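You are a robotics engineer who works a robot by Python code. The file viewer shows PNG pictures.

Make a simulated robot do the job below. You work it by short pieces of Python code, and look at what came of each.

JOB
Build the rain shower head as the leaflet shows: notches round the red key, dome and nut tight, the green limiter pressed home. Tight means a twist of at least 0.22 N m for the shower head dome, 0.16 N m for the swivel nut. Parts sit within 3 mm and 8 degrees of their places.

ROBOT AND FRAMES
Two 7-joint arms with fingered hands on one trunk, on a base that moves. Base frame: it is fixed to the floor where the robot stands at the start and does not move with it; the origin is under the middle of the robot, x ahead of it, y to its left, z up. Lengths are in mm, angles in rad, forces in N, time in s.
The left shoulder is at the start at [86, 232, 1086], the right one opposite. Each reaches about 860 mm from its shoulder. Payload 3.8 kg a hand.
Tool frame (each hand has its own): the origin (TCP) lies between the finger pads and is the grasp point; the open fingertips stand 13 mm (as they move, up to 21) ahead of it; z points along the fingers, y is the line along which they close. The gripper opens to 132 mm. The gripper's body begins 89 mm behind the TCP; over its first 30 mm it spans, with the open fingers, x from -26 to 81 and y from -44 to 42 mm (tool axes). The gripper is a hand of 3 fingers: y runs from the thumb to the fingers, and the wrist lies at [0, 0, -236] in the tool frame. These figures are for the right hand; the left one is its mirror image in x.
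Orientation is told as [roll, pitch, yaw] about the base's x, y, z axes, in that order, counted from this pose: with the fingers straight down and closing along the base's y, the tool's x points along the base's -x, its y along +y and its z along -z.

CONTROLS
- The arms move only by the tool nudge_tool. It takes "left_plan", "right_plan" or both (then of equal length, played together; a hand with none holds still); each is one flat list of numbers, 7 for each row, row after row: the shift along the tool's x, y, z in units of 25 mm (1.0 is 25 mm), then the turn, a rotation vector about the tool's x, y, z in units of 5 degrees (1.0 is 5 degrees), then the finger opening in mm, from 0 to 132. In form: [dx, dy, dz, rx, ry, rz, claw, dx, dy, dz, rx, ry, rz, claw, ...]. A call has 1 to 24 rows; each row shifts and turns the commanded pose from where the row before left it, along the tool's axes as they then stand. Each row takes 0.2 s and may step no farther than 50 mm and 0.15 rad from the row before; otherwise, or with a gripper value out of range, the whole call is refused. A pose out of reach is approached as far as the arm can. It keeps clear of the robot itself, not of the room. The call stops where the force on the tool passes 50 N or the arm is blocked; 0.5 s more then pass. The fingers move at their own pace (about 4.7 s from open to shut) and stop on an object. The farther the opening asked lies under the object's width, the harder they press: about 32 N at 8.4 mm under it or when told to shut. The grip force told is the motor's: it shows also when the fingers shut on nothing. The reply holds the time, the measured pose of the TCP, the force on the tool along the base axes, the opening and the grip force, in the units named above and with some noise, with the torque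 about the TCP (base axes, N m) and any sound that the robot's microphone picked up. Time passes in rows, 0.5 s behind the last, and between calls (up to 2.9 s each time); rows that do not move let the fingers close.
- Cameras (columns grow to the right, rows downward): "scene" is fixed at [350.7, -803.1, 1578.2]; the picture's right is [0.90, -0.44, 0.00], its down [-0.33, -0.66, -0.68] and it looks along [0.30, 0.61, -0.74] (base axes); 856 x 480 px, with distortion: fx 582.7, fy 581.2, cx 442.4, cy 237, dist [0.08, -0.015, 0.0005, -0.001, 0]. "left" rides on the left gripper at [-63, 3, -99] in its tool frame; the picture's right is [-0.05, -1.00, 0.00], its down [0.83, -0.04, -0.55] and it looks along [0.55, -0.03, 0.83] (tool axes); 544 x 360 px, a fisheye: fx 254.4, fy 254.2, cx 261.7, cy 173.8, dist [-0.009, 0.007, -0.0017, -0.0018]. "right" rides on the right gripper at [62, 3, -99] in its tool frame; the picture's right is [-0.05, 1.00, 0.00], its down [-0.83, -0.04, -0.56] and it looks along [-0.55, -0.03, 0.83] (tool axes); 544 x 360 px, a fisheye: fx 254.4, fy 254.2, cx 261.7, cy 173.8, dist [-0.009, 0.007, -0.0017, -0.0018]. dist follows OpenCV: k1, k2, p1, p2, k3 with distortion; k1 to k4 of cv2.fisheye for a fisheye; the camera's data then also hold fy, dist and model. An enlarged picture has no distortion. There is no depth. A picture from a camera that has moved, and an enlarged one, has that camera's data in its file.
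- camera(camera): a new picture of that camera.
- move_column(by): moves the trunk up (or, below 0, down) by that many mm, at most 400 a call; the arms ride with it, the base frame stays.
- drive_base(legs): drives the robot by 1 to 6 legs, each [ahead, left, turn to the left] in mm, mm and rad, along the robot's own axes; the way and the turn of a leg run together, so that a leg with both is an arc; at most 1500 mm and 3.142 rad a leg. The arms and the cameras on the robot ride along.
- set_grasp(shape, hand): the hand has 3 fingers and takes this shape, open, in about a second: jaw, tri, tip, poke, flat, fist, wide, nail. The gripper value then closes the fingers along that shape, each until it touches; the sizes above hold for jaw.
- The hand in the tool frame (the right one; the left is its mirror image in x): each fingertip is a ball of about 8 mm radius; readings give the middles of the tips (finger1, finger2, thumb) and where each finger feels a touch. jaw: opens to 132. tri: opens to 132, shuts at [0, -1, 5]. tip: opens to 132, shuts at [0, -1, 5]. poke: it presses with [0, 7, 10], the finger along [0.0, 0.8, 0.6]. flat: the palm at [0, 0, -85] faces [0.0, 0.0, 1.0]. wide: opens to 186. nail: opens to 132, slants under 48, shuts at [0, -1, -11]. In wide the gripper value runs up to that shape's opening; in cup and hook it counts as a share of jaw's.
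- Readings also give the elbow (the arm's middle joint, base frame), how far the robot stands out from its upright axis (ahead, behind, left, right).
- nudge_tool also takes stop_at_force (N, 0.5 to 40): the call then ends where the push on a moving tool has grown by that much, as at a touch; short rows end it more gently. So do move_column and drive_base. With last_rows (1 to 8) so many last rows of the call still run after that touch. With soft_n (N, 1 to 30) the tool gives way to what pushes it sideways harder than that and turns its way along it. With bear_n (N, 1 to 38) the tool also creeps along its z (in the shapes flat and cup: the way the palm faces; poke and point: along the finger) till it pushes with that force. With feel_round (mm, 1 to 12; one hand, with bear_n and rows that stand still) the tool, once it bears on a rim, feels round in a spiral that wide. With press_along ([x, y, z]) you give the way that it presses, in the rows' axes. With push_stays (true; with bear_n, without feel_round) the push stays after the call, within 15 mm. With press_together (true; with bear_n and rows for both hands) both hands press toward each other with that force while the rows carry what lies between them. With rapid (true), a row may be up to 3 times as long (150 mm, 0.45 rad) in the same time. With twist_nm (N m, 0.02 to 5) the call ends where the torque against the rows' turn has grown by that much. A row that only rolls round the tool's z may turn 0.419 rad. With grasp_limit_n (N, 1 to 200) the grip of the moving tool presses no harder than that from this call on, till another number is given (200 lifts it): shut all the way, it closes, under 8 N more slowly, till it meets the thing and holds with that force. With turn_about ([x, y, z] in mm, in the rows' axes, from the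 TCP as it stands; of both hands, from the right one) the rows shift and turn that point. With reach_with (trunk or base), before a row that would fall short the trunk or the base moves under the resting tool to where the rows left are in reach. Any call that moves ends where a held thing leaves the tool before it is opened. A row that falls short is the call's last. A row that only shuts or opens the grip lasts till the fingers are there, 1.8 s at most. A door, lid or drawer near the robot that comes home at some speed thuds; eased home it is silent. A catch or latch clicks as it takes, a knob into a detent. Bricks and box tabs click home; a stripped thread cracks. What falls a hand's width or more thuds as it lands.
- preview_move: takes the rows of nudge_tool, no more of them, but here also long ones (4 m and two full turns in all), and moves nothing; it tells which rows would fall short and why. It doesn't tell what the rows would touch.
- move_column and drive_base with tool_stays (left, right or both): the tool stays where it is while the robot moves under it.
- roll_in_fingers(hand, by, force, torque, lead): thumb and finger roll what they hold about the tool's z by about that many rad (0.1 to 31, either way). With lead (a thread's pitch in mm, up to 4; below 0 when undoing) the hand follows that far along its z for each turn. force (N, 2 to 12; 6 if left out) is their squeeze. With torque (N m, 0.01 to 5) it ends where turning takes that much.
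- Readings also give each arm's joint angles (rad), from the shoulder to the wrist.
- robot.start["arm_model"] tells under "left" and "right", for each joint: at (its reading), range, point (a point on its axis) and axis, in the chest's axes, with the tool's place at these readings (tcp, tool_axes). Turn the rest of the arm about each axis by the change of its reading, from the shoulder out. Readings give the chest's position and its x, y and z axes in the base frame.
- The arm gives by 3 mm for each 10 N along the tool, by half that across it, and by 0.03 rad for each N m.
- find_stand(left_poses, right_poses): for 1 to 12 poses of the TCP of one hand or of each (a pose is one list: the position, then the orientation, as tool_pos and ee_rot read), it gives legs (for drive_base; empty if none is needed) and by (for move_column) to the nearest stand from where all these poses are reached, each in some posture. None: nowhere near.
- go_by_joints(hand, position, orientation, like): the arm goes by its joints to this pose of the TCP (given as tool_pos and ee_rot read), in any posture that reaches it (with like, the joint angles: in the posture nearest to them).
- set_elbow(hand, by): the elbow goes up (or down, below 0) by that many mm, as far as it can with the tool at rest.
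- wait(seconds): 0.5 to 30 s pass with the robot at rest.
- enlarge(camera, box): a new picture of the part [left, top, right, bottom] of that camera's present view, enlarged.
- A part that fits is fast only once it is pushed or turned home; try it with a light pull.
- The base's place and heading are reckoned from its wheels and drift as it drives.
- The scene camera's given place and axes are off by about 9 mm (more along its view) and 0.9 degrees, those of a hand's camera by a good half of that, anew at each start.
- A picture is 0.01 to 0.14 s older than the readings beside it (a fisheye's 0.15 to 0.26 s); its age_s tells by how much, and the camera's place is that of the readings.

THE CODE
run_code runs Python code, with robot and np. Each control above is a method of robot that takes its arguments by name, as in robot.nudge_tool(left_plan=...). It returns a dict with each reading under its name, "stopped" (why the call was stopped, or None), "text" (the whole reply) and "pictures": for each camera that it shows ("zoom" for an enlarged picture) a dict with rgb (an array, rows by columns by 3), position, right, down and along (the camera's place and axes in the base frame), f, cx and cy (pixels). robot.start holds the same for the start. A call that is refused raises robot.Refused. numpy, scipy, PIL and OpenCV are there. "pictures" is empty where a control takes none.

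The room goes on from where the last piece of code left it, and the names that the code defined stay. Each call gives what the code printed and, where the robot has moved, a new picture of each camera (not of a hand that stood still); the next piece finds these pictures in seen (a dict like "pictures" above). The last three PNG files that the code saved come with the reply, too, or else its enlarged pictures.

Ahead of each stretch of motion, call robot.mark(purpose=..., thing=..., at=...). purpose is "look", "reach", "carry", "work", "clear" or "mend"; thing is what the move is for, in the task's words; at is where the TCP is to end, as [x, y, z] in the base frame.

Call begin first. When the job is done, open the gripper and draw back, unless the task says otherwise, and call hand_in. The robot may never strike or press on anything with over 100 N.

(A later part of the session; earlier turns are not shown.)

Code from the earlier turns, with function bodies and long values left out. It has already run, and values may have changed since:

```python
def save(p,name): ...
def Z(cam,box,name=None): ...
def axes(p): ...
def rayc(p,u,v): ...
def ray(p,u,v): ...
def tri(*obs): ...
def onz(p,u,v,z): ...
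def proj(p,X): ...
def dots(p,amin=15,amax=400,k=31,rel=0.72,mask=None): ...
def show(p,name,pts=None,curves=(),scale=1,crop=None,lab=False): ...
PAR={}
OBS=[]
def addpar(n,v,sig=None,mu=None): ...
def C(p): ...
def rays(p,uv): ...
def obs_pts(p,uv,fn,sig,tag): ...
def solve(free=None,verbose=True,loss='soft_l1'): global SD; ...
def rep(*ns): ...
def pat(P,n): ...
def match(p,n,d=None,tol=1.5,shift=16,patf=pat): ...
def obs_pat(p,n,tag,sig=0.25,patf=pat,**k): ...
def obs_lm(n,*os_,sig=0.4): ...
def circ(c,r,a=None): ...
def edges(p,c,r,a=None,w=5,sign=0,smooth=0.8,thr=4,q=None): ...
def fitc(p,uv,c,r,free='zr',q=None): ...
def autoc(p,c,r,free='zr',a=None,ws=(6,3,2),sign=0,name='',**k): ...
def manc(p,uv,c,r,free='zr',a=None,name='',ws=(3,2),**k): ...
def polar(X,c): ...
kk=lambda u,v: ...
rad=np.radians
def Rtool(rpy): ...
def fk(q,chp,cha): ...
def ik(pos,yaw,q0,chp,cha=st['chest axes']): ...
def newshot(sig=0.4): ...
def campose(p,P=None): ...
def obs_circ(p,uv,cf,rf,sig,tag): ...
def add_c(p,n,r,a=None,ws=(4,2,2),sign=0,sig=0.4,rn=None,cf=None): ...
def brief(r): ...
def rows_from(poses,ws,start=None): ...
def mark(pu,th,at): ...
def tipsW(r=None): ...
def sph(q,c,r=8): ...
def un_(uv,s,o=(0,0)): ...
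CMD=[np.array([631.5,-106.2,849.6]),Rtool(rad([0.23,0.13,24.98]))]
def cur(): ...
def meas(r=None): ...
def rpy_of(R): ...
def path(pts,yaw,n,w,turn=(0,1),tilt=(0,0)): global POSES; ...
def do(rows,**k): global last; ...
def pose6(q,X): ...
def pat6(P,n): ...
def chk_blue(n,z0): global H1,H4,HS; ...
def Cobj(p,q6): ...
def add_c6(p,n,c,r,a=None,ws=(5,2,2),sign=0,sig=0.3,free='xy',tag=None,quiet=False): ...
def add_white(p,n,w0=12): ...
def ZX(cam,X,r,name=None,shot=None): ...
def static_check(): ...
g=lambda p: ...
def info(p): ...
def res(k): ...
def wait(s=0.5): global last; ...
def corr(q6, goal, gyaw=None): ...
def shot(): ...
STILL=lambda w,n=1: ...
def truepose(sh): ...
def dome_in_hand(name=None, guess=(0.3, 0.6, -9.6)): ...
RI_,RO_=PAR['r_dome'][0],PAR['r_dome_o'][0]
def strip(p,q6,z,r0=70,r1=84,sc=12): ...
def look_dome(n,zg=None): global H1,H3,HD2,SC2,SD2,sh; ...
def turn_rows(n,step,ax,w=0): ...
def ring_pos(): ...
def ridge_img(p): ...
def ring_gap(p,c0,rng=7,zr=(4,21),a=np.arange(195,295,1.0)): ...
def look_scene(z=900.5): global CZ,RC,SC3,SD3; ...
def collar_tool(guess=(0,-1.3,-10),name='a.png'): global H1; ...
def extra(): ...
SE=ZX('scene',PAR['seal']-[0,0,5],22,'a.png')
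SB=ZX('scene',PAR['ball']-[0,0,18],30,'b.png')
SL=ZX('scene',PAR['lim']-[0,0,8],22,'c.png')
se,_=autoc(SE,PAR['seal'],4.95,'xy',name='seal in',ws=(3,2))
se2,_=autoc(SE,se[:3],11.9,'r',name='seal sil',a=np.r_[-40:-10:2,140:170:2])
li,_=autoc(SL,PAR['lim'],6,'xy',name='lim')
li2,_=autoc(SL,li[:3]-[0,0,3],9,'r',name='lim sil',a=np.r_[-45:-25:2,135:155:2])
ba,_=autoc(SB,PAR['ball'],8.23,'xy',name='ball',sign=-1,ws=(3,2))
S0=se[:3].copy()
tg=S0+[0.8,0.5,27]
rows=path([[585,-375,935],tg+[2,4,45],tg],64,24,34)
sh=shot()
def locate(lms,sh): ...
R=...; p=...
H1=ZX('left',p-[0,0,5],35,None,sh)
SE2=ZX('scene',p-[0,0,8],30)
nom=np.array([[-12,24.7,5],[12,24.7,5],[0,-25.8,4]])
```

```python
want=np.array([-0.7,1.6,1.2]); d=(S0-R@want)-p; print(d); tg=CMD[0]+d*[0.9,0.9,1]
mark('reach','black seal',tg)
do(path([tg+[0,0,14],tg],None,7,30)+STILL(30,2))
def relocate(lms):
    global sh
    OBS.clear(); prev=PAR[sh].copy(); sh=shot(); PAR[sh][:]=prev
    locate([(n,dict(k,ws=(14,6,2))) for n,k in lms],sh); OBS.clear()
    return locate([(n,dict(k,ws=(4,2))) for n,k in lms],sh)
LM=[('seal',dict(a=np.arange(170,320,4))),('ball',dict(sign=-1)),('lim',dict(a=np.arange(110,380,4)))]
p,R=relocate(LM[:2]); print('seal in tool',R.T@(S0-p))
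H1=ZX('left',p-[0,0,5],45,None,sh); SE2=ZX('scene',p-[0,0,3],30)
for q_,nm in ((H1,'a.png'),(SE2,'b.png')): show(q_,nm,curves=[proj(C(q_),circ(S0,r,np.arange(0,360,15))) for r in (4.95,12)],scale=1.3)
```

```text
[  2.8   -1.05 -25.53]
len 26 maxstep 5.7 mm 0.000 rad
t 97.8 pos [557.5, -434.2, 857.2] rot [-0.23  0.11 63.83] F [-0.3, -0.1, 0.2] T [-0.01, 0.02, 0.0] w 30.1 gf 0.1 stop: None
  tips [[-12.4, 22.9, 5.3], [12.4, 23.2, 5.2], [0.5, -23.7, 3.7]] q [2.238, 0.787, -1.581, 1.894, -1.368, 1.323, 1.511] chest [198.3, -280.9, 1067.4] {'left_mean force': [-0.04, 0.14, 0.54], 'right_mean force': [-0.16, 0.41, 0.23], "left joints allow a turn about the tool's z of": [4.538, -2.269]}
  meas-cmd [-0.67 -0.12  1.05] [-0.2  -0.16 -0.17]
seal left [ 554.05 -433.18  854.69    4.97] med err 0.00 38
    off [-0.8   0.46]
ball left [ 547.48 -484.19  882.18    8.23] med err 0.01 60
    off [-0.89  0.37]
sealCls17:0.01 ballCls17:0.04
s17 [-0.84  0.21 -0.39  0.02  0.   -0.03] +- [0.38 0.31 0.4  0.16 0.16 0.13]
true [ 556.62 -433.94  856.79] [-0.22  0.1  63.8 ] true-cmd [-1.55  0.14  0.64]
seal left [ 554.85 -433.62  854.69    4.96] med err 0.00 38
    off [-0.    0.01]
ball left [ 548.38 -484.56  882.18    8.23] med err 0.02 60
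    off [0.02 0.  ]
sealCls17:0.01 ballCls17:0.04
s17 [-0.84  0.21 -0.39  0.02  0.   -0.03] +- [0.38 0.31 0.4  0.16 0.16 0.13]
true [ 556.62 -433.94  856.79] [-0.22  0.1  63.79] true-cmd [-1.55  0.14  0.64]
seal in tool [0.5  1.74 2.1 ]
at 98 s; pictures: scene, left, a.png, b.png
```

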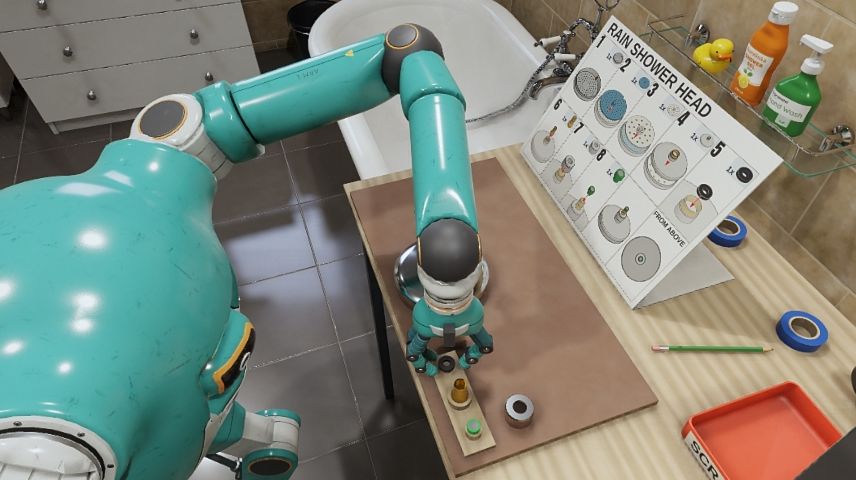

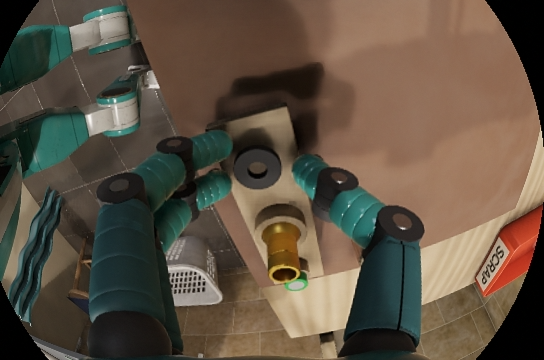

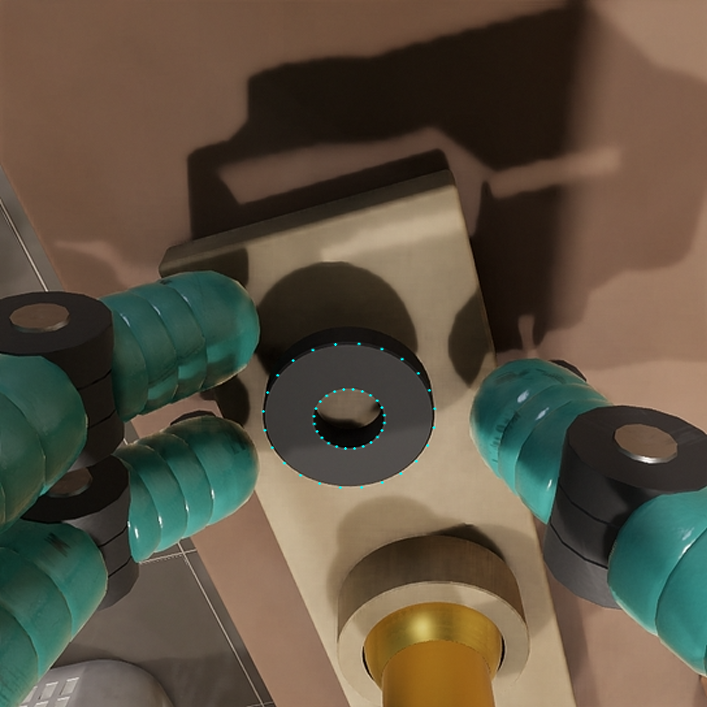

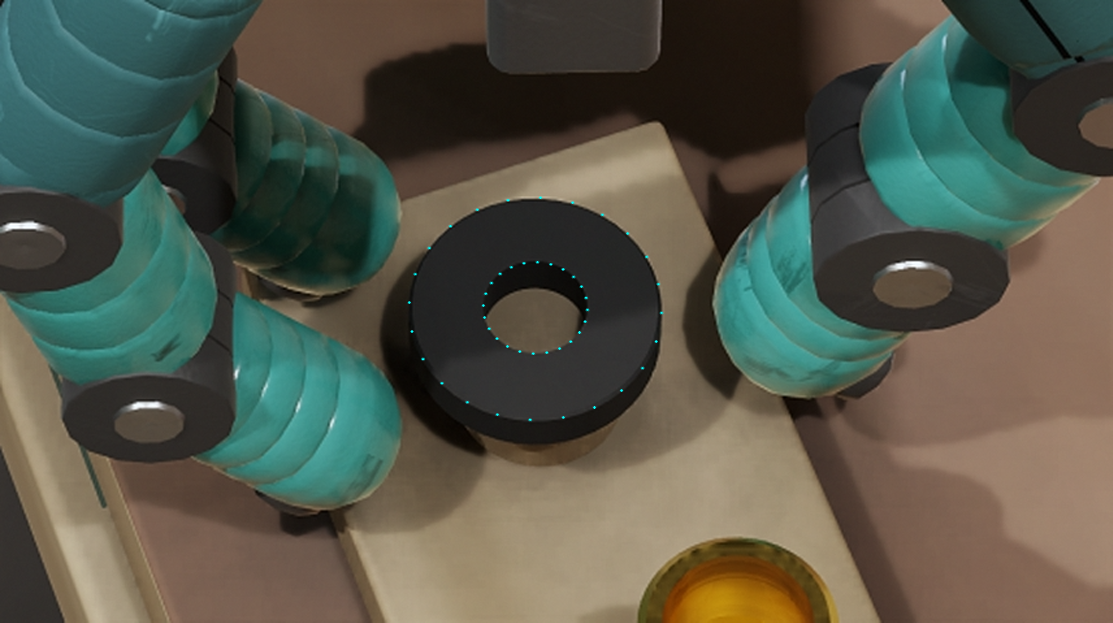

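```python
mark('reach','black seal',CMD[0]+CMD[1]@[0.7,0,0.9])
do([0.7/25,0,0.9/25,0,0,0,26]+STILL(0,2),grasp_limit_n=5)
p,R=meas(); H1=ZX('left',p-[0,0,5],35,'a.png'); SE2=ZX('scene',p-[0,0,3],30,'b.png')
```

```text
t 99.3 pos [558.5, -435.1, 855.5] rot [-0.23  0.11 63.83] F [-1.1, 0.8, -0.2] T [0.0, 0.0, 0.01] w 17.8 gf 4.1 stop: None
  tips [[-12.1, 15.9, 4.7], [12.0, 15.9, 5.5], [0.1, -18.1, 3.3]] q [2.236, 0.785, -1.583, 1.894, -1.372, 1.321, 1.511] chest [198.3, -280.9, 1067.4] {'left_mean force': [-0.11, -0.37, -0.06], 'left_touch': [[-6.7, 10.7, 4.5], [8.1, 11.0, 5.0], [1.3, -9.9, 4.0]], 'right_mean force': [-0.02, 0.29, 0.01], "left joints allow a turn about the tool's z of": [4.538, -2.269]}
  meas-cmd [ 0.63 -0.39  0.25] [-0.2  -0.16 -0.17]
at 99 s; pictures: scene, left, a.png, b.png
```

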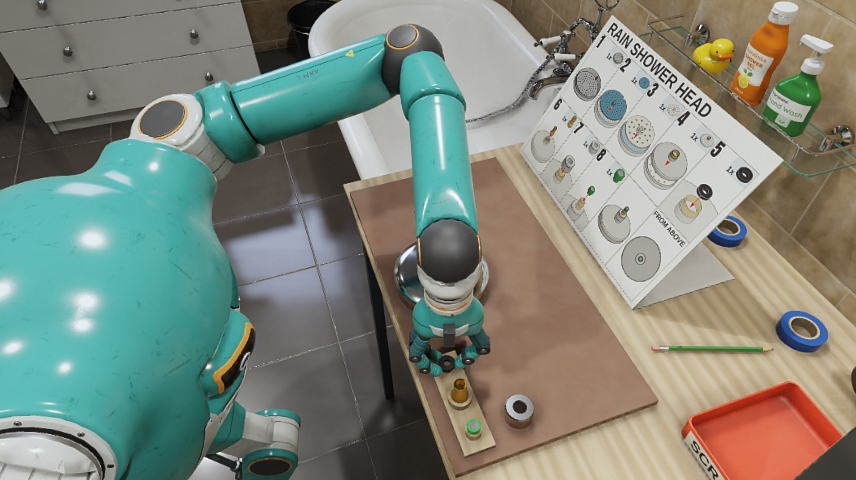

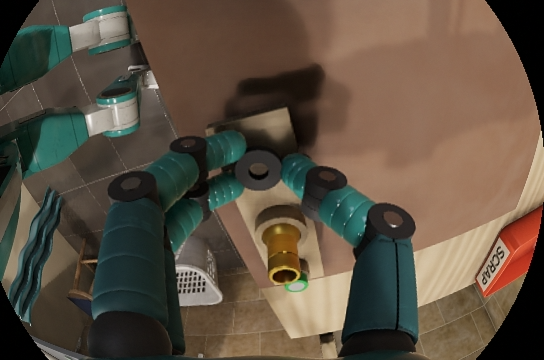

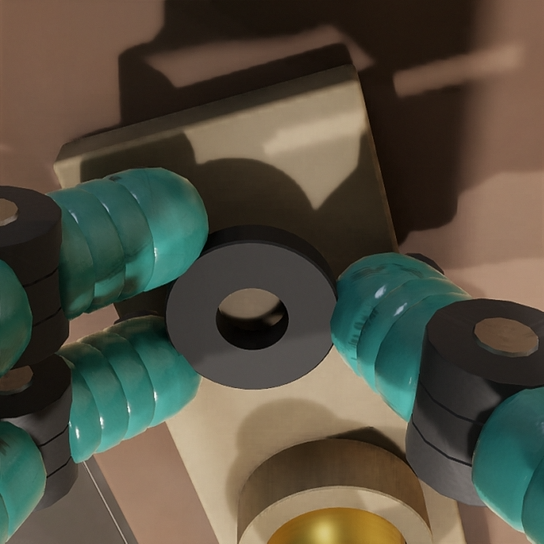

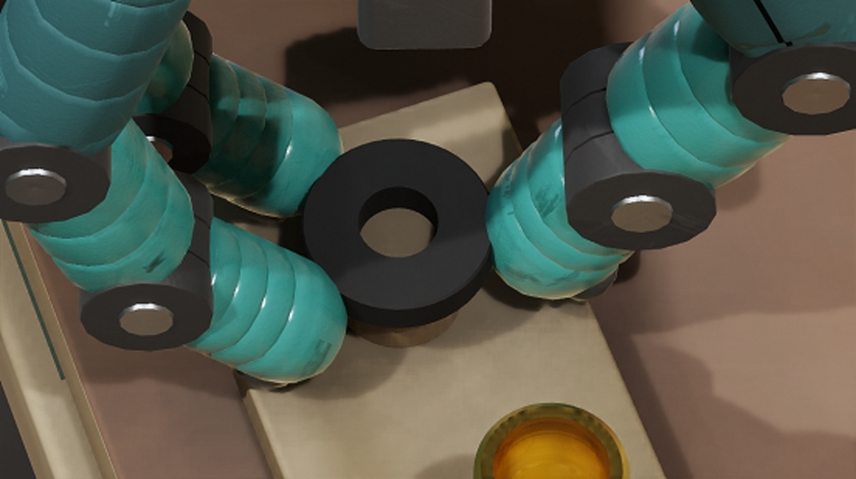

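```python
COL=np.array([623.27,-283.86,898.83]); addpar('col',COL); addpar('r_col',RI_)
tg=COL-CMD[1]@[-0.5,1.3,0]+[1.0,0.3,17]
mark('carry','black seal',tg)
do(path([CMD[0]+[0,0,30],CMD[0]+[8,18,78],tg+[-6,-14,20],tg],None,13,0)+STILL(0,2))
sh=shot(); p,R=meas(); H1=ZX('left',p-[0,0,10],35,None,sh); SE2=ZX('scene',COL+[0,0,8],30)
addpar('sl',[*(p+R@[-0.5,1.3,0.5]),0,0,0],[50,50,50,.2,.2,1e-4])
for q_,nm in ((H1,'a.png'),(SE2,'b.png')): show(q_,nm,curves=[proj(C(q_),circ(PAR['sl'][:3],r,np.arange(0,360,15))) for r in (4.95,)]+[proj(C(q_),circ(COL,RO_,np.arange(0,360,10)))],scale=1.5)
```

```text
len 222 maxstep 26.8 mm 0.000 rad
t 102.4 pos [624.9, -283.8, 916.8] rot [ 0.11  0.34 64.29] F [0.4, 0.3, 0.5] T [-0.02, 0.0, 0.0] w 16.8 gf 5.5 stop: None
  tips [[-12.1, 15.9, 4.7], [12.0, 15.9, 5.5], [-0.2, -17.3, 4.4]] q [2.241, 1.321, -1.532, 2.112, -1.272, 1.44, 1.215] chest [198.2, -280.9, 1067.9] {'left_mean force': [0.27, -0.23, -0.31], 'left_touch': [[-8.2, 11.3, 4.9], [7.5, 11.1, 4.5], [1.2, -9.3, 4.2]], 'right_mean force': [0.2, -0.17, 0.46], "left joints allow a turn about the tool's z of": [4.189, -1.745]}
  meas-cmd [-0.32  0.78  0.97] [-0.26  0.25  0.29]
at 102 s; pictures: scene, left, a.png, b.png
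```

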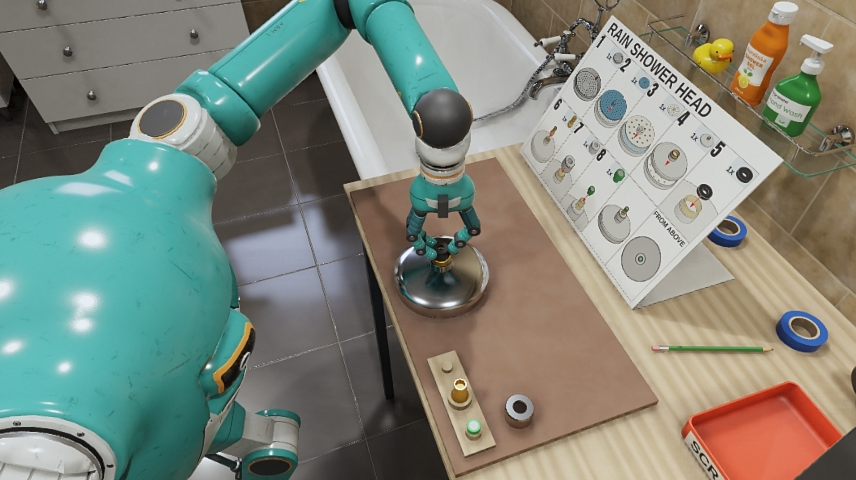

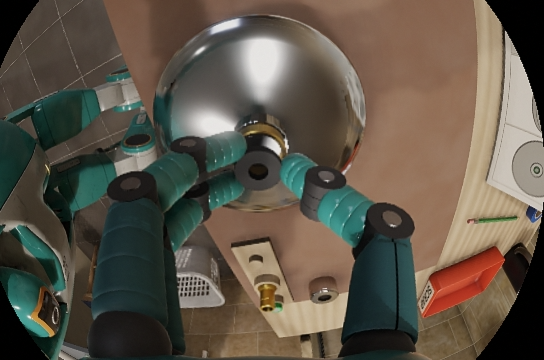

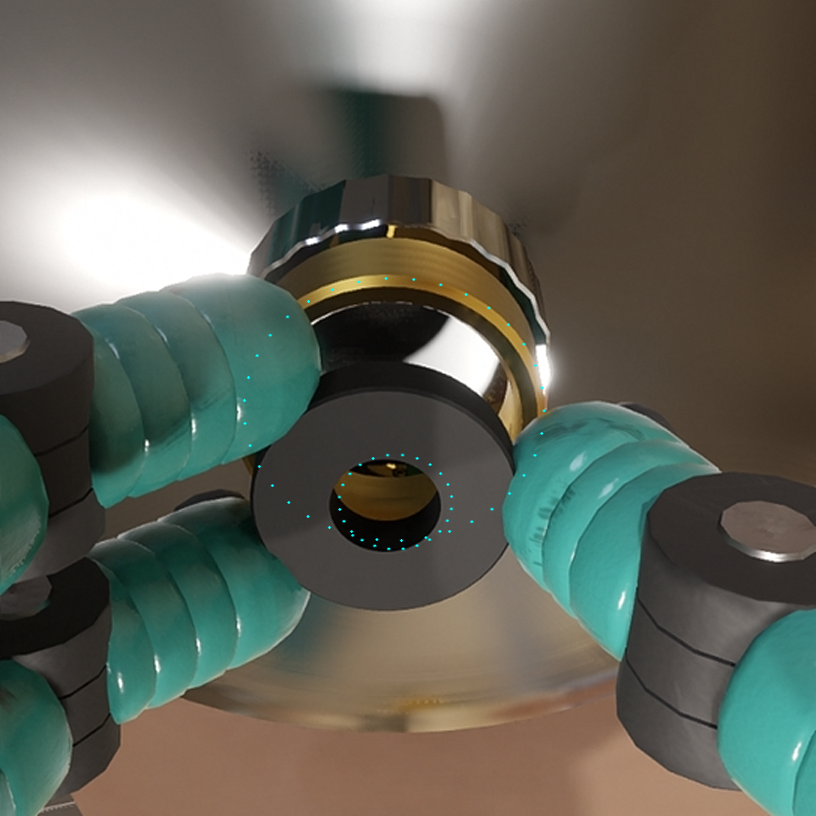

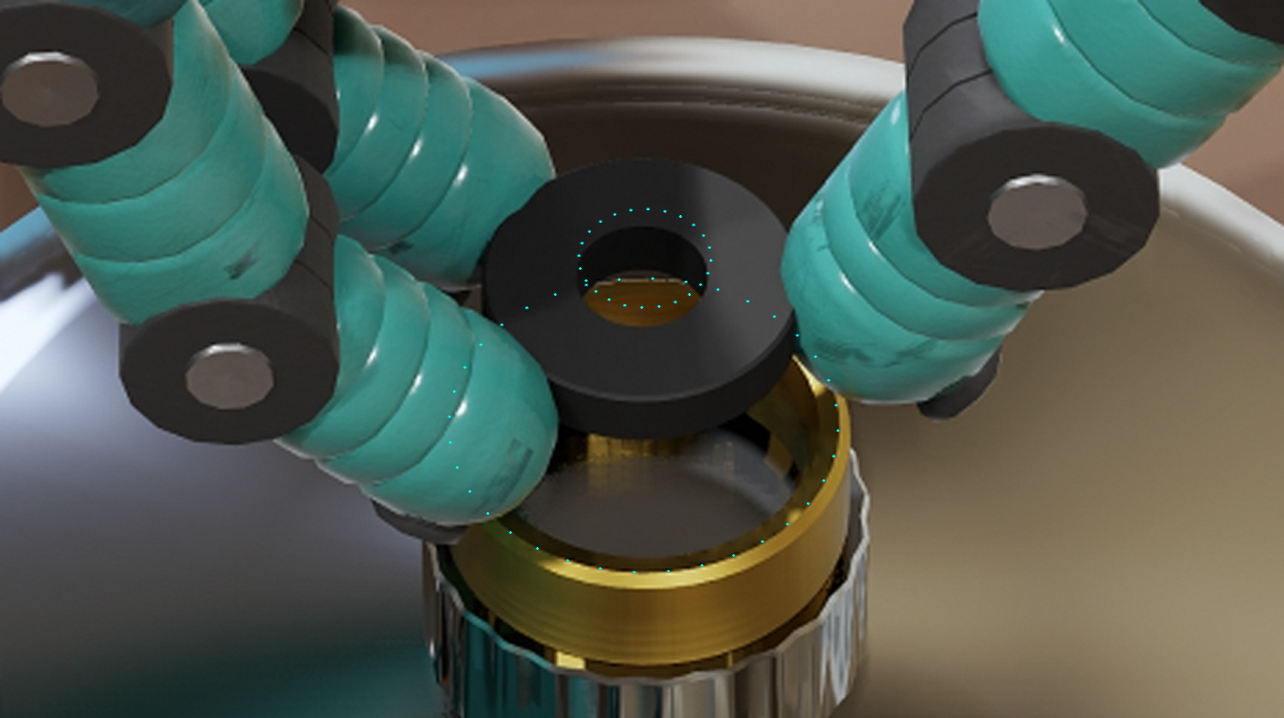

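```python
addpar('r_col_o',RO_)
def fit_seal(init=None):
    OBS.clear()
    if init:
        obs_pts(H1,un_(init[0],1.5),lambda P:P['sl'][:3],0.2,'t'); obs_pts(SE2,un_(init[1],1.5),lambda P:P['sl'][:3],0.2,'t'); solve(['sl',sh],verbose=False)
    HN=ZX('left',PAR['nut'],25,None,sh); HB=ZX('left',PAR['ball'],22,None,sh)
    for ws in ((9,4,2),(3,2)):
        OBS.clear()
        add_c6(H1,'sl',[0,0,0],4.95,ws=ws,a=np.arange(130,370,5),sign=1,quiet=ws[0]>3); add_c6(SE2,'sl',[0,0,0],4.95,ws=ws,quiet=ws[0]>3)
        add_c6(H1,'sl',[0,0,0],11.8,ws=ws,a=np.arange(215,320,4),sign=1,free='xy',sig=0.6,quiet=ws[0]>3)
        add_c(H1,'col',0,rn='r_col_o',a=np.arange(20,95,3),sign=1,ws=ws); add_c(HN,'nut',0,ws=(ws[0]+3,3,2))
        solve(['sl',sh],verbose=False)
    res(len(OBS)); rep('sl',sh); print('seal middle - collar',pose6(PAR['sl'],np.array([[0,0,-2.5]]))[0]-COL)
    for q_,nm in ((H1,'a.png'),(SE2,'b.png')): show(q_,nm,curves=[proj(Cobj(q_,PAR['sl']),circ([0,0,0],r,np.arange(0,360,15))) for r in (4.95,11.7)]+[proj(C(q_),circ(COL,RO_,np.arange(0,360,10)))],scale=1.5)
fit_seal(((386,505),(642,276)))
```

```text
col left [ 623.02 -284.54  898.83   14.62] med err 0.00 25
    off [-0.25 -0.68]
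nut left [ 609.86 -538.69  856.66    9.56] med err 0.06 72
    off [-0.08 -1.03]
sl left c [0, 0, 0] 4.95 -> [-0.    0.02  0.    4.95] err 0.00 47 / 47
sl scene c [0, 0, 0] 4.95 -> [0.   0.   0.   4.95] err 0.00 72 / 72
sl left c [0, 0, 0] 11.8 -> [ 0.02 -0.04  0.   11.8 ] err 0.04 26 / 26
col left [ 623.43 -283.82  898.83   14.64] med err 0.00 25
    off [0.16 0.04]
nut left [ 609.94 -537.67  856.66    9.55] med err 0.07 72
    off [-0.   -0.01]
sll:0.02 sls:0.02 sll:0.06 colCls18:0.04 nutCls18:0.08
sl [ 623.5  -283.14  914.82    0.8    -0.57    0.  ] +- [0.08 0.12 0.15 0.77 0.99 0.01]
s18 [ 0.95  0.4  -0.3  -0.02  0.   -0.07] +- [0.3  0.15 0.81 0.11 0.16 0.05]
seal middle - collar [ 0.26  0.76 13.49]
at 102 s; pictures: a.png, b.png
```

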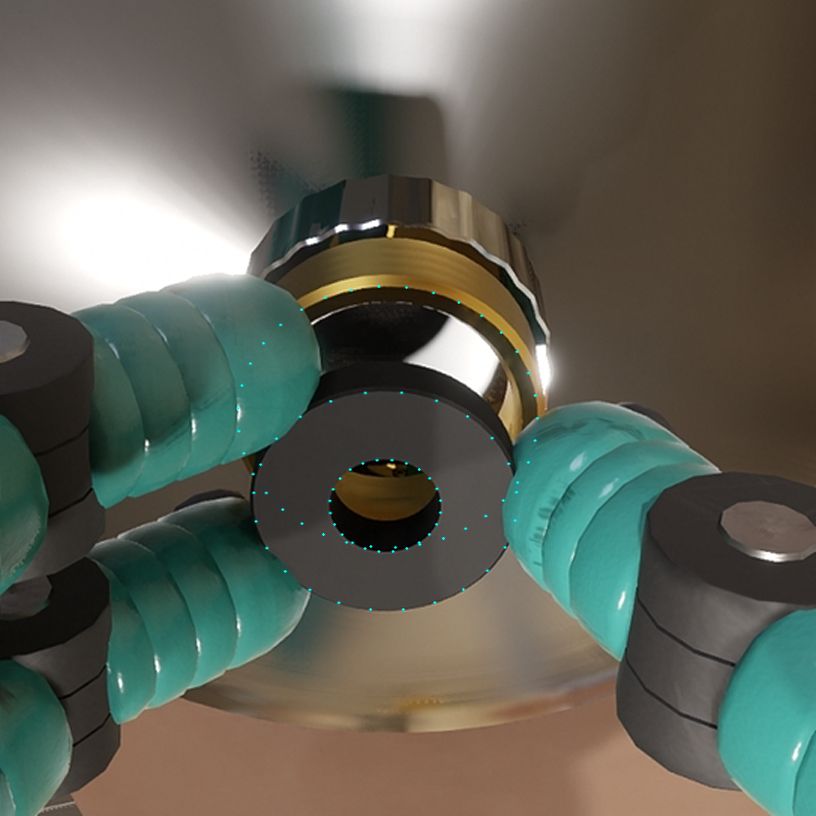

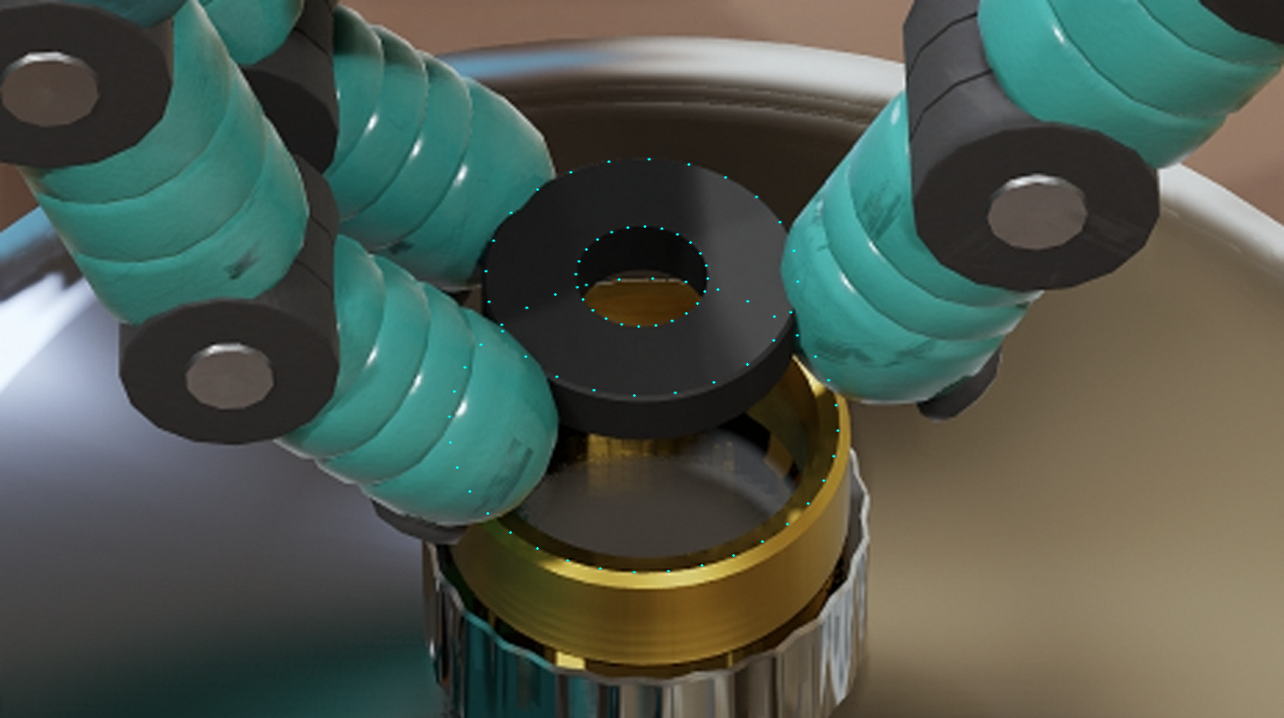

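```python
tg=CMD[0]+[-0.26,-0.76,-5.3]
mark('carry','black seal',tg)
do(path([tg+[0,0,3.5],tg],None,6,0)+STILL(0,2),stop_at_force=2)
prev=PAR[sh].copy(); sh=shot(); PAR[sh][:]=prev; p,R=meas(); H1=ZX('left',p-[0,0,10],35,None,sh); SE2=ZX('scene',COL+[0,0,8],30)
PAR['sl'][:3]+=[-0.26,-0.76,-5.3]
fit_seal()
```

```text
len 5 maxstep 1.3 mm 0.000 rad
t 104.2 pos [625.2, -284.8, 911.2] rot [ 0.17  0.34 64.4 ] F [0.3, 0.1, -0.1] T [0.01, -0.01, -0.01] w 16.8 gf 4.8 stop: stopped in row 6 (left hand): the force on the tool changed by as much as was asked; the commanded pose now lies on the row's line, as far along as the tool got
  tips [[-12.1, 15.9, 4.7], [12.0, 15.9, 5.5], [-0.2, -17.3, 4.4]] q [2.232, 1.318, -1.536, 2.115, -1.283, 1.433, 1.222] chest [198.2, -280.9, 1067.8] {'left_touch': [[-7.3, 11.5, 6.2], [8.4, 10.6, 6.7], [0.9, -9.7, 3.5]], "left joints allow a turn about the tool's z of": [4.189, -1.745], 'stopped in row 6 (left hand)': "the force on the tool changed by as much as was asked; the commanded pose now lies on the row's line, as far along as the tool got"}
  meas-cmd [0.24 0.54 0.67] [-0.23  0.3   0.4 ]
col left [ 625.34 -282.86  898.83   13.32] med err 0.03 23
    off [2.07 1.  ]
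nut left [ 611.18 -539.32  856.66    9.62] med err 0.07 72
    off [ 1.24 -1.66]
sl left c [0, 0, 0] 4.95 -> [0.   0.   0.   4.95] err 0.00 47 / 47
sl scene c [0, 0, 0] 4.95 -> [-0.   -0.    0.    4.95] err 0.00 72 / 72
sl left c [0, 0, 0] 11.8 -> [ 0.02 -0.04  0.   11.8 ] err 0.04 25 / 25
col left [ 623.54 -283.74  898.83   14.61] med err 0.00 21
    off [0.27 0.12]
nut left [ 609.95 -537.65  856.66    9.57] med err 0.07 72
    off [0.01 0.01]
sll:0.01 sls:0.02 sll:0.06 colCls19:0.08 nutCls19:0.08
sl [ 622.71 -283.61  909.71    0.94   -0.7     0.  ] +- [0.07 0.12 0.15 0.78 1.01 0.01]
s19 [-0.44  0.39 -0.62  0.05  0.02 -0.06] +- [0.31 0.16 0.8  0.11 0.16 0.04]
seal middle - collar [-0.53  0.29  8.38]
at 104 s; pictures: scene, left, a.png, b.png
```

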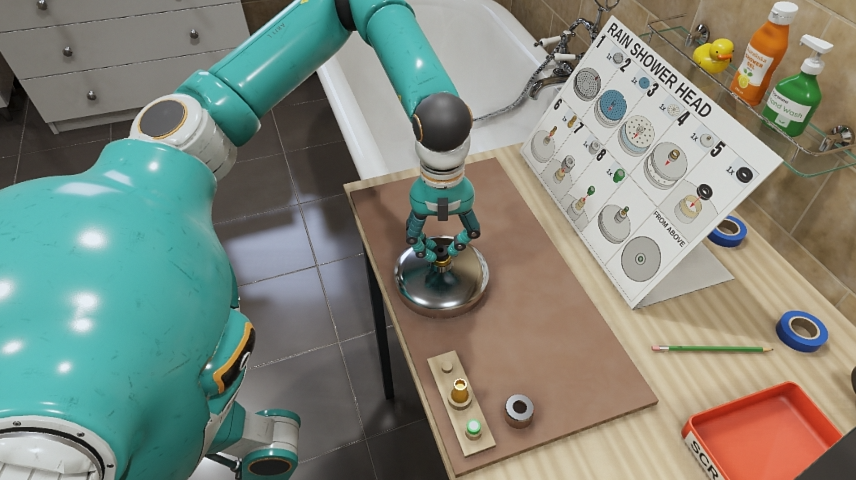

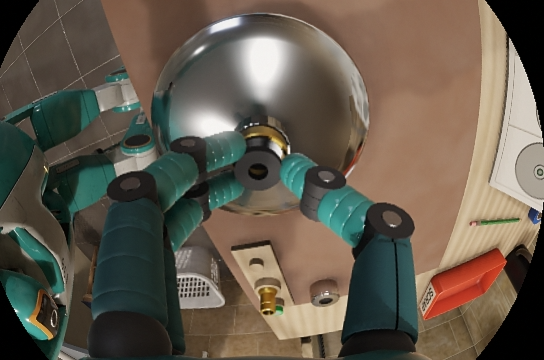

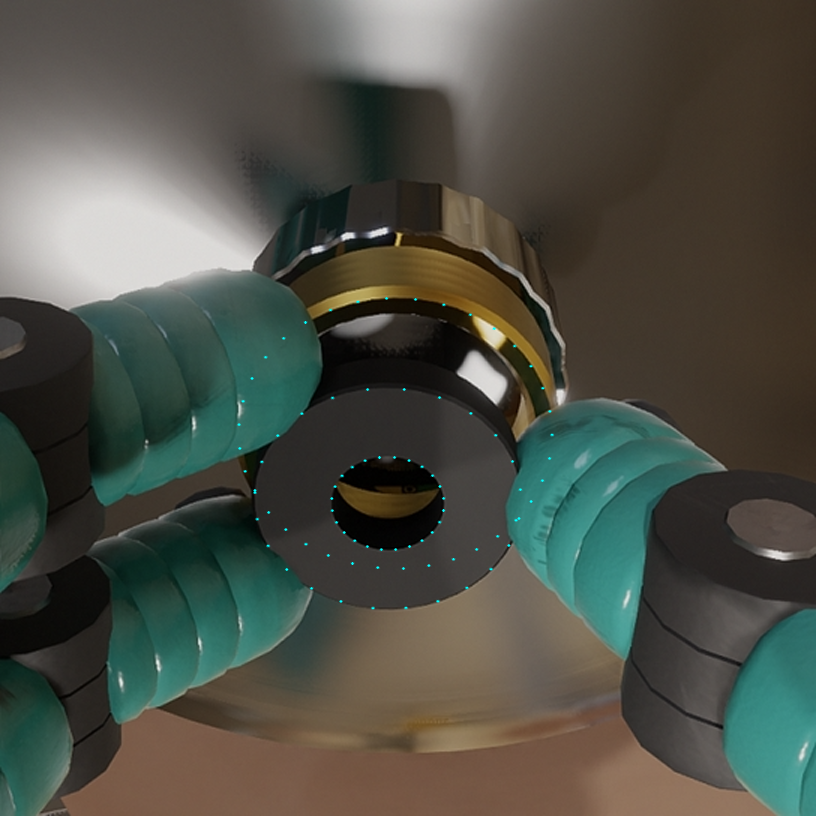

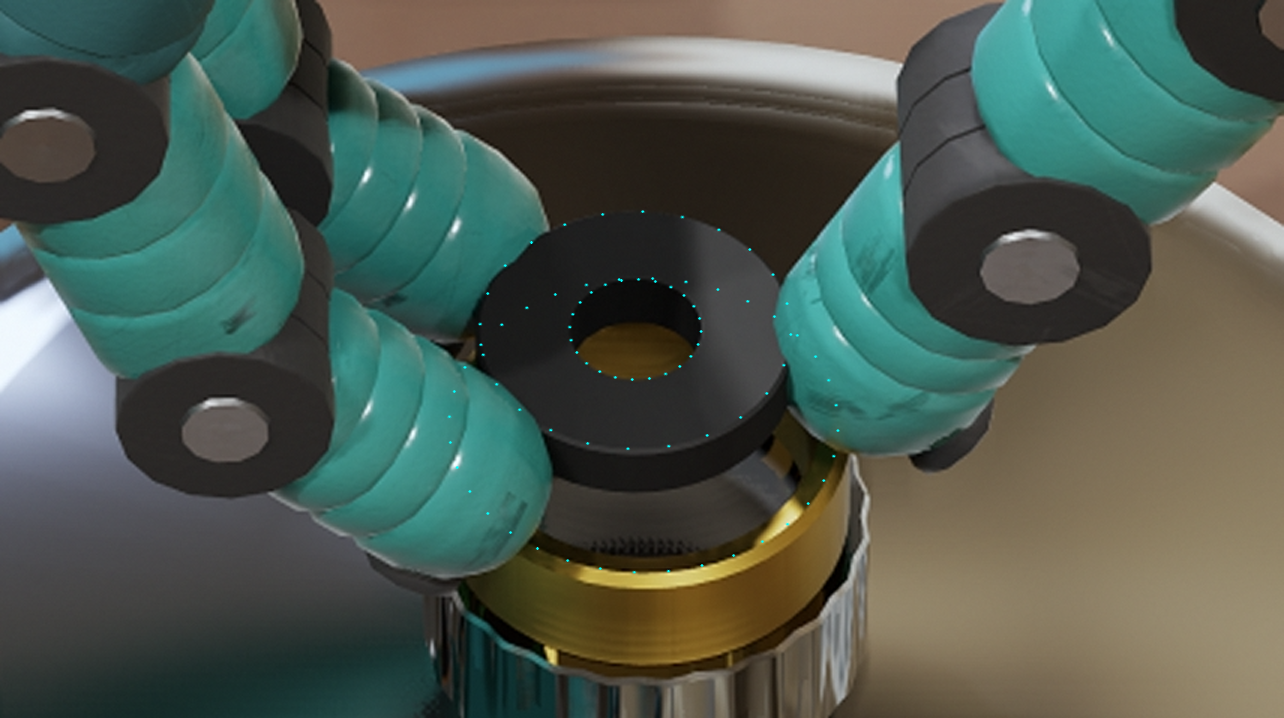

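```python
mark('carry','black seal',CMD[0])
do(STILL(22,2)); extra()
p,R=meas(); H1=ZX('left',p-[0,0,10],35,'a.png'); SE2=ZX('scene',COL+[0,0,4],30,'b.png')
```

```text
t 105.2 pos [625.4, -284.8, 911.2] rot [ 0.06  0.4  64.34] F [-0.2, 0.0, 0.3] T [-0.01, -0.03, 0.02] w 21.2 gf 0.0 stop: None
  tips [[-12.4, 18.0, 5.0], [12.0, 18.9, 4.5], [-0.3, -19.4, 4.4]] q [2.232, 1.318, -1.536, 2.115, -1.283, 1.433, 1.222] chest [198.2, -280.9, 1067.9] {'left_mean force': [-0.02, 0.13, -0.08], 'right_mean force': [-0.19, 0.23, 0.04], "left joints allow a turn about the tool's z of": [4.189, -1.745]}
  meas-cmd [0.2 0.  0. ] [-0.1  -0.08 -0.06]
['t: 105.2', "left joints allow a turn about the tool's z of: [4.189, -1.745]"]
at 105 s; pictures: scene, left, a.png, b.png
```

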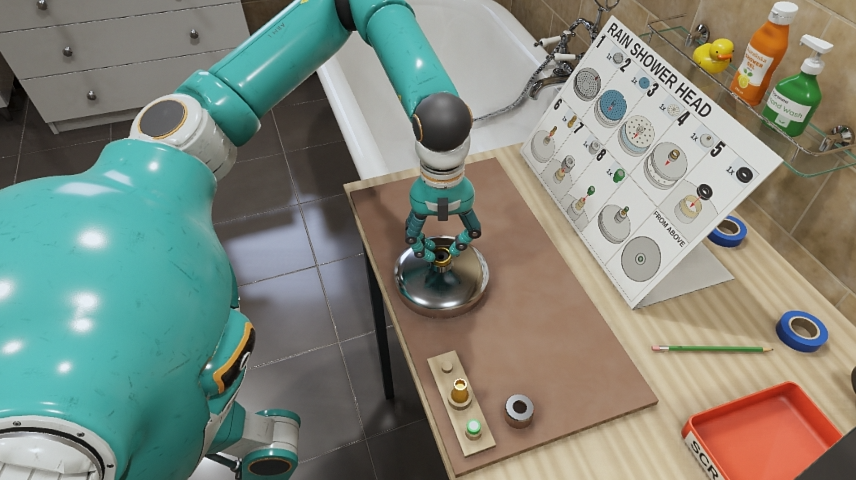

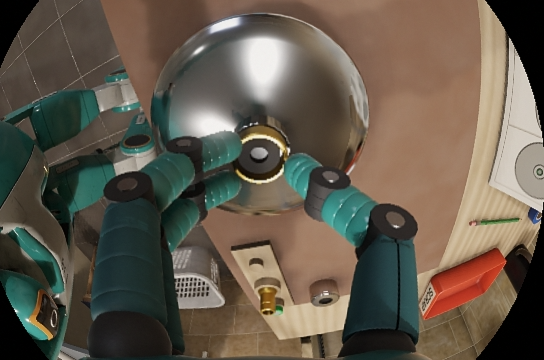

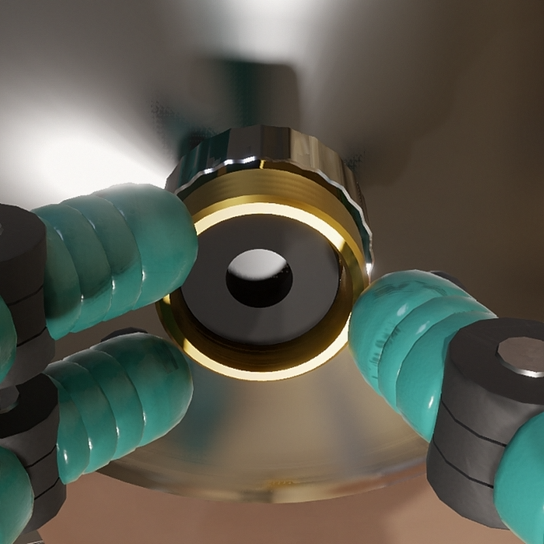

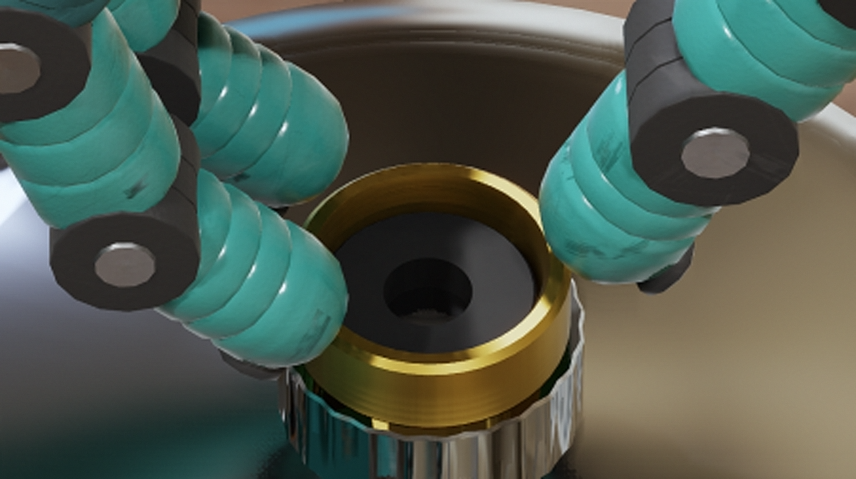

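```python
prev=PAR[sh].copy(); sh=shot(); PAR[sh][:]=prev; H1['shot']=sh; OBS.clear()
obs_pts(H1,(259,278),lambda P:P['sl'][:3],0.2,'t'); obs_pts(SE2,(428,291),lambda P:P['sl'][:3],0.2,'t'); solve(['sl'],verbose=False); OBS.clear()
add_c6(H1,'sl',[0,0,0],4.95,ws=(4,2)); add_c6(SE2,'sl',[0,0,0],4.95,ws=(4,2),a=np.arange(-30,150,5),sign=1)
add_c(H1,'col',0,rn='r_col_o',a=np.r_[30:100:3,205:290:3],sign=-1,ws=(5,2)); add_c(H1,'col',0,a=np.r_[30:100:3,205:290:3],sign=1,ws=(5,2))
solve(['sl',sh],verbose=False); rep('sl',sh); print('seal top - collar',PAR['sl'][:3]-COL)
y,_=autoc(SE2,COL,RI_,'xy',a=np.r_[-20:60:3,215:300:3],sign=1,ws=(4,2),name='collar')
if abs(PAR['sl'][2]-COL[2]+5.3)<1.2:
    BL=PAR['ball'].copy(); tg=BL-CMD[1]@[-0.5,2.3,0]+[1.3,0,17]
    mark('reach','brass ball joint',tg)
    do(path([CMD[0]+[0,0,16],tg+[8,20,32],tg],64,11,28)+STILL(28,2))
    PAR[sh][:]=[-1,0.4,-0.3,0,0,0]
    p,R=relocate(LM[1:]); print('ball in tool',R.T@(BL-p))
    H1=ZX('left',p-[0,0,15],45,'a.png',sh); SB2=ZX('scene',BL,35,'b.png'); autoc(SB2,BL,8.23,'xy',name='ball',ws=(3,2))
```

```text
sl left c [0, 0, 0] 4.95 -> [-0.11 -0.05  0.    4.95] err 0.00 72 / 72
sl scene c [0, 0, 0] 4.95 -> [-0.01 -0.    0.    4.95] err 0.00 30 / 30
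col left [ 623.47 -283.73  898.83   14.67] med err 0.00 53
    off [0.2  0.13]
col left [ 623.48 -283.73  898.83   13.08] med err 0.00 53
    off [0.21 0.13]
sl [ 623.16 -283.65  893.83   -0.66   -0.25    0.  ] +- [0.08 0.07 0.09 1.32 1.61 0.01]
s20 [-0.49  0.62 -0.12  0.01  0.01 -0.01] +- [0.4  0.37 0.53 0.16 0.16 0.17]
seal top - collar [-0.11  0.21 -5.  ]
collar [ 623.43 -283.97  898.83   13.14] med err 0.00 50
len 227 maxstep 32.3 mm 0.001 rad
t 107.9 pos [550.2, -486.7, 899.1] rot [-0.23  0.17 63.83] F [-0.5, 0.7, -0.3] T [-0.03, 0.01, 0.02] w 27.5 gf 0.1 stop: None
  tips [[-12.4, 22.1, 5.4], [12.3, 21.8, 4.8], [0.2, -23.3, 4.5]] q [2.302, 0.651, -1.52, 1.696, -1.286, 1.408, 1.47] chest [198.2, -280.8, 1068.0] {'left_mean force': [-0.21, 0.11, -0.41], 'right_mean force': [0.14, 0.33, 0.1], "left joints allow a turn about the tool's z of": [4.363, -2.094]}
  meas-cmd [-1.32 -0.69 -0.07] [-0.26 -0.13 -0.17]
ball left [ 548.21 -484.39  882.18    8.29] med err 0.00 72
    off [-0.15  0.17]
lim left [ 541.75 -533.96  860.68    6.03] med err 0.02 68
    off [-0.25 -0.38]
ballCls21:0.04 limCls21:0.04
s21 [-1.11 -0.6  -1.3   0.14 -0.01  0.01] +- [0.37 0.29 0.67 0.14 0.16 0.12]
true [ 549.11 -487.05  897.65] [-0.17  0.04 63.84] true-cmd [-2.41 -1.05 -1.52]
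ball left [ 548.38 -484.52  882.18    8.2 ] med err 0.00 72
    off [0.01 0.04]
lim left [ 541.97 -533.63  860.68    5.97] med err 0.01 68
    off [-0.02 -0.06]
ballCls21:0.04 limCls21:0.04
s21 [-1.11 -0.6  -1.3   0.14 -0.01  0.01] +- [0.37 0.29 0.67 0.14 0.16 0.12]
true [ 549.11 -487.05  897.64] [-0.17  0.04 63.84] true-cmd [-2.41 -1.05 -1.53]
ball in tool [-1.92  1.82 15.46]
ball [ 548.36 -484.54  882.18    8.23] med err 0.04 66
at 108 s; pictures: scene, left, a.png, b.png
```

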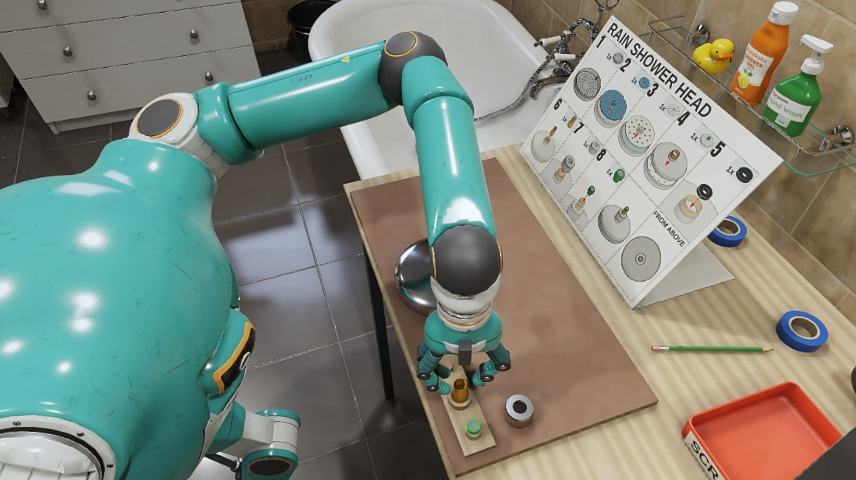

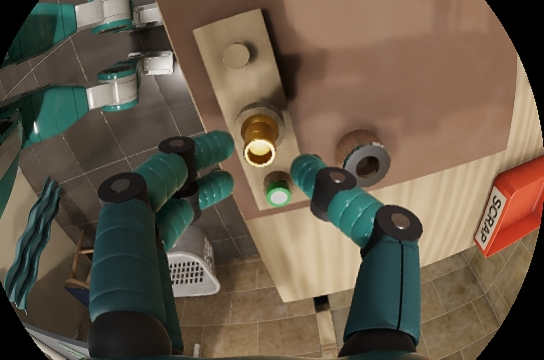

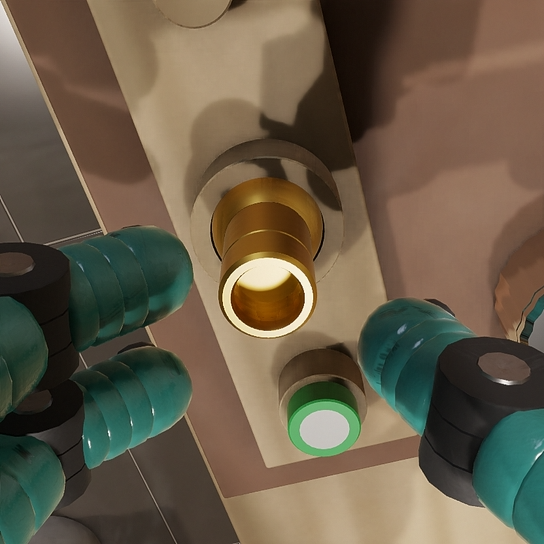

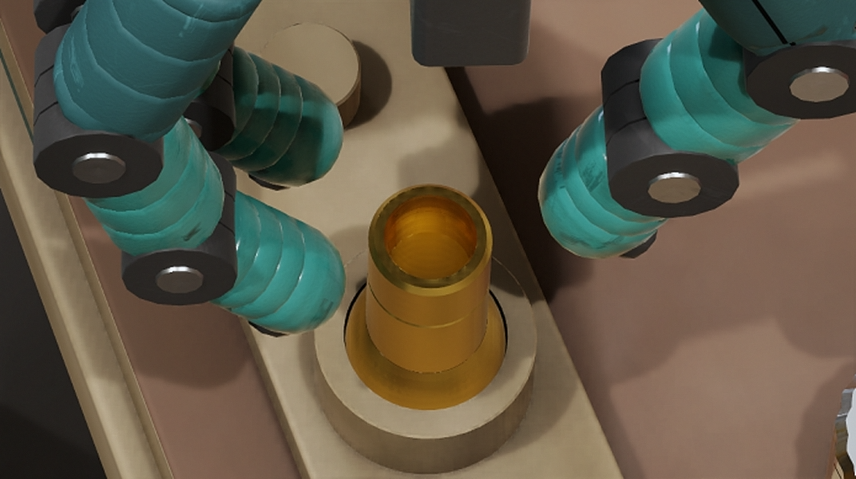

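```python
COL[:2]=[623.43,-283.93]; PAR['col'][:]=COL
want=np.array([-0.3,2.6,-3.3]); d=(BL-R@want)-p-[0.5,0.5,0.5]; print(d); tg=CMD[0]+d
mark('reach','brass ball joint',tg)
do(path([tg+[0,0,10],tg],None,5,[28,28,26,24,22])+STILL(0,2),grasp_limit_n=8)
p,R=meas(); H1=ZX('left',p-[0,0,15],45,'a.png'); SB2=ZX('scene',BL-[0,0,12],35,'b.png'); autoc(SB2,BL,8.23,'xy',name='ball',ws=(8,3,2))
```

```text
[  0.96   0.57 -19.26]
len 19 maxstep 6.0 mm 0.000 rad
t 110.8 pos [550.7, -486.6, 880.7] rot [-0.23  0.23 63.83] F [-1.0, -1.1, 0.1] T [-0.02, -0.01, 0.05] w 10.8 gf 6.6 stop: None
  tips [[-12.1, 13.7, 4.6], [11.7, 12.8, 4.0], [-1.1, -13.3, 4.3]] q [2.274, 0.646, -1.538, 1.705, -1.316, 1.382, 1.477] chest [198.3, -280.9, 1068.0] {'left_mean force': [0.22, 0.21, -0.07], 'left_touch': [[-6.0, 8.9, 4.1], [7.1, 8.8, 5.2], [1.6, -6.2, 4.3]], 'right_mean force': [0.04, 0.07, 0.04], "left joints allow a turn about the tool's z of": [4.363, -1.571]}
  meas-cmd [-1.78 -1.17  0.79] [-0.31 -0.11 -0.17]
ball [ 548.65 -483.89  882.18    8.23] med err 0.14 55
at 111 s; pictures: scene, left, a.png, b.png
```

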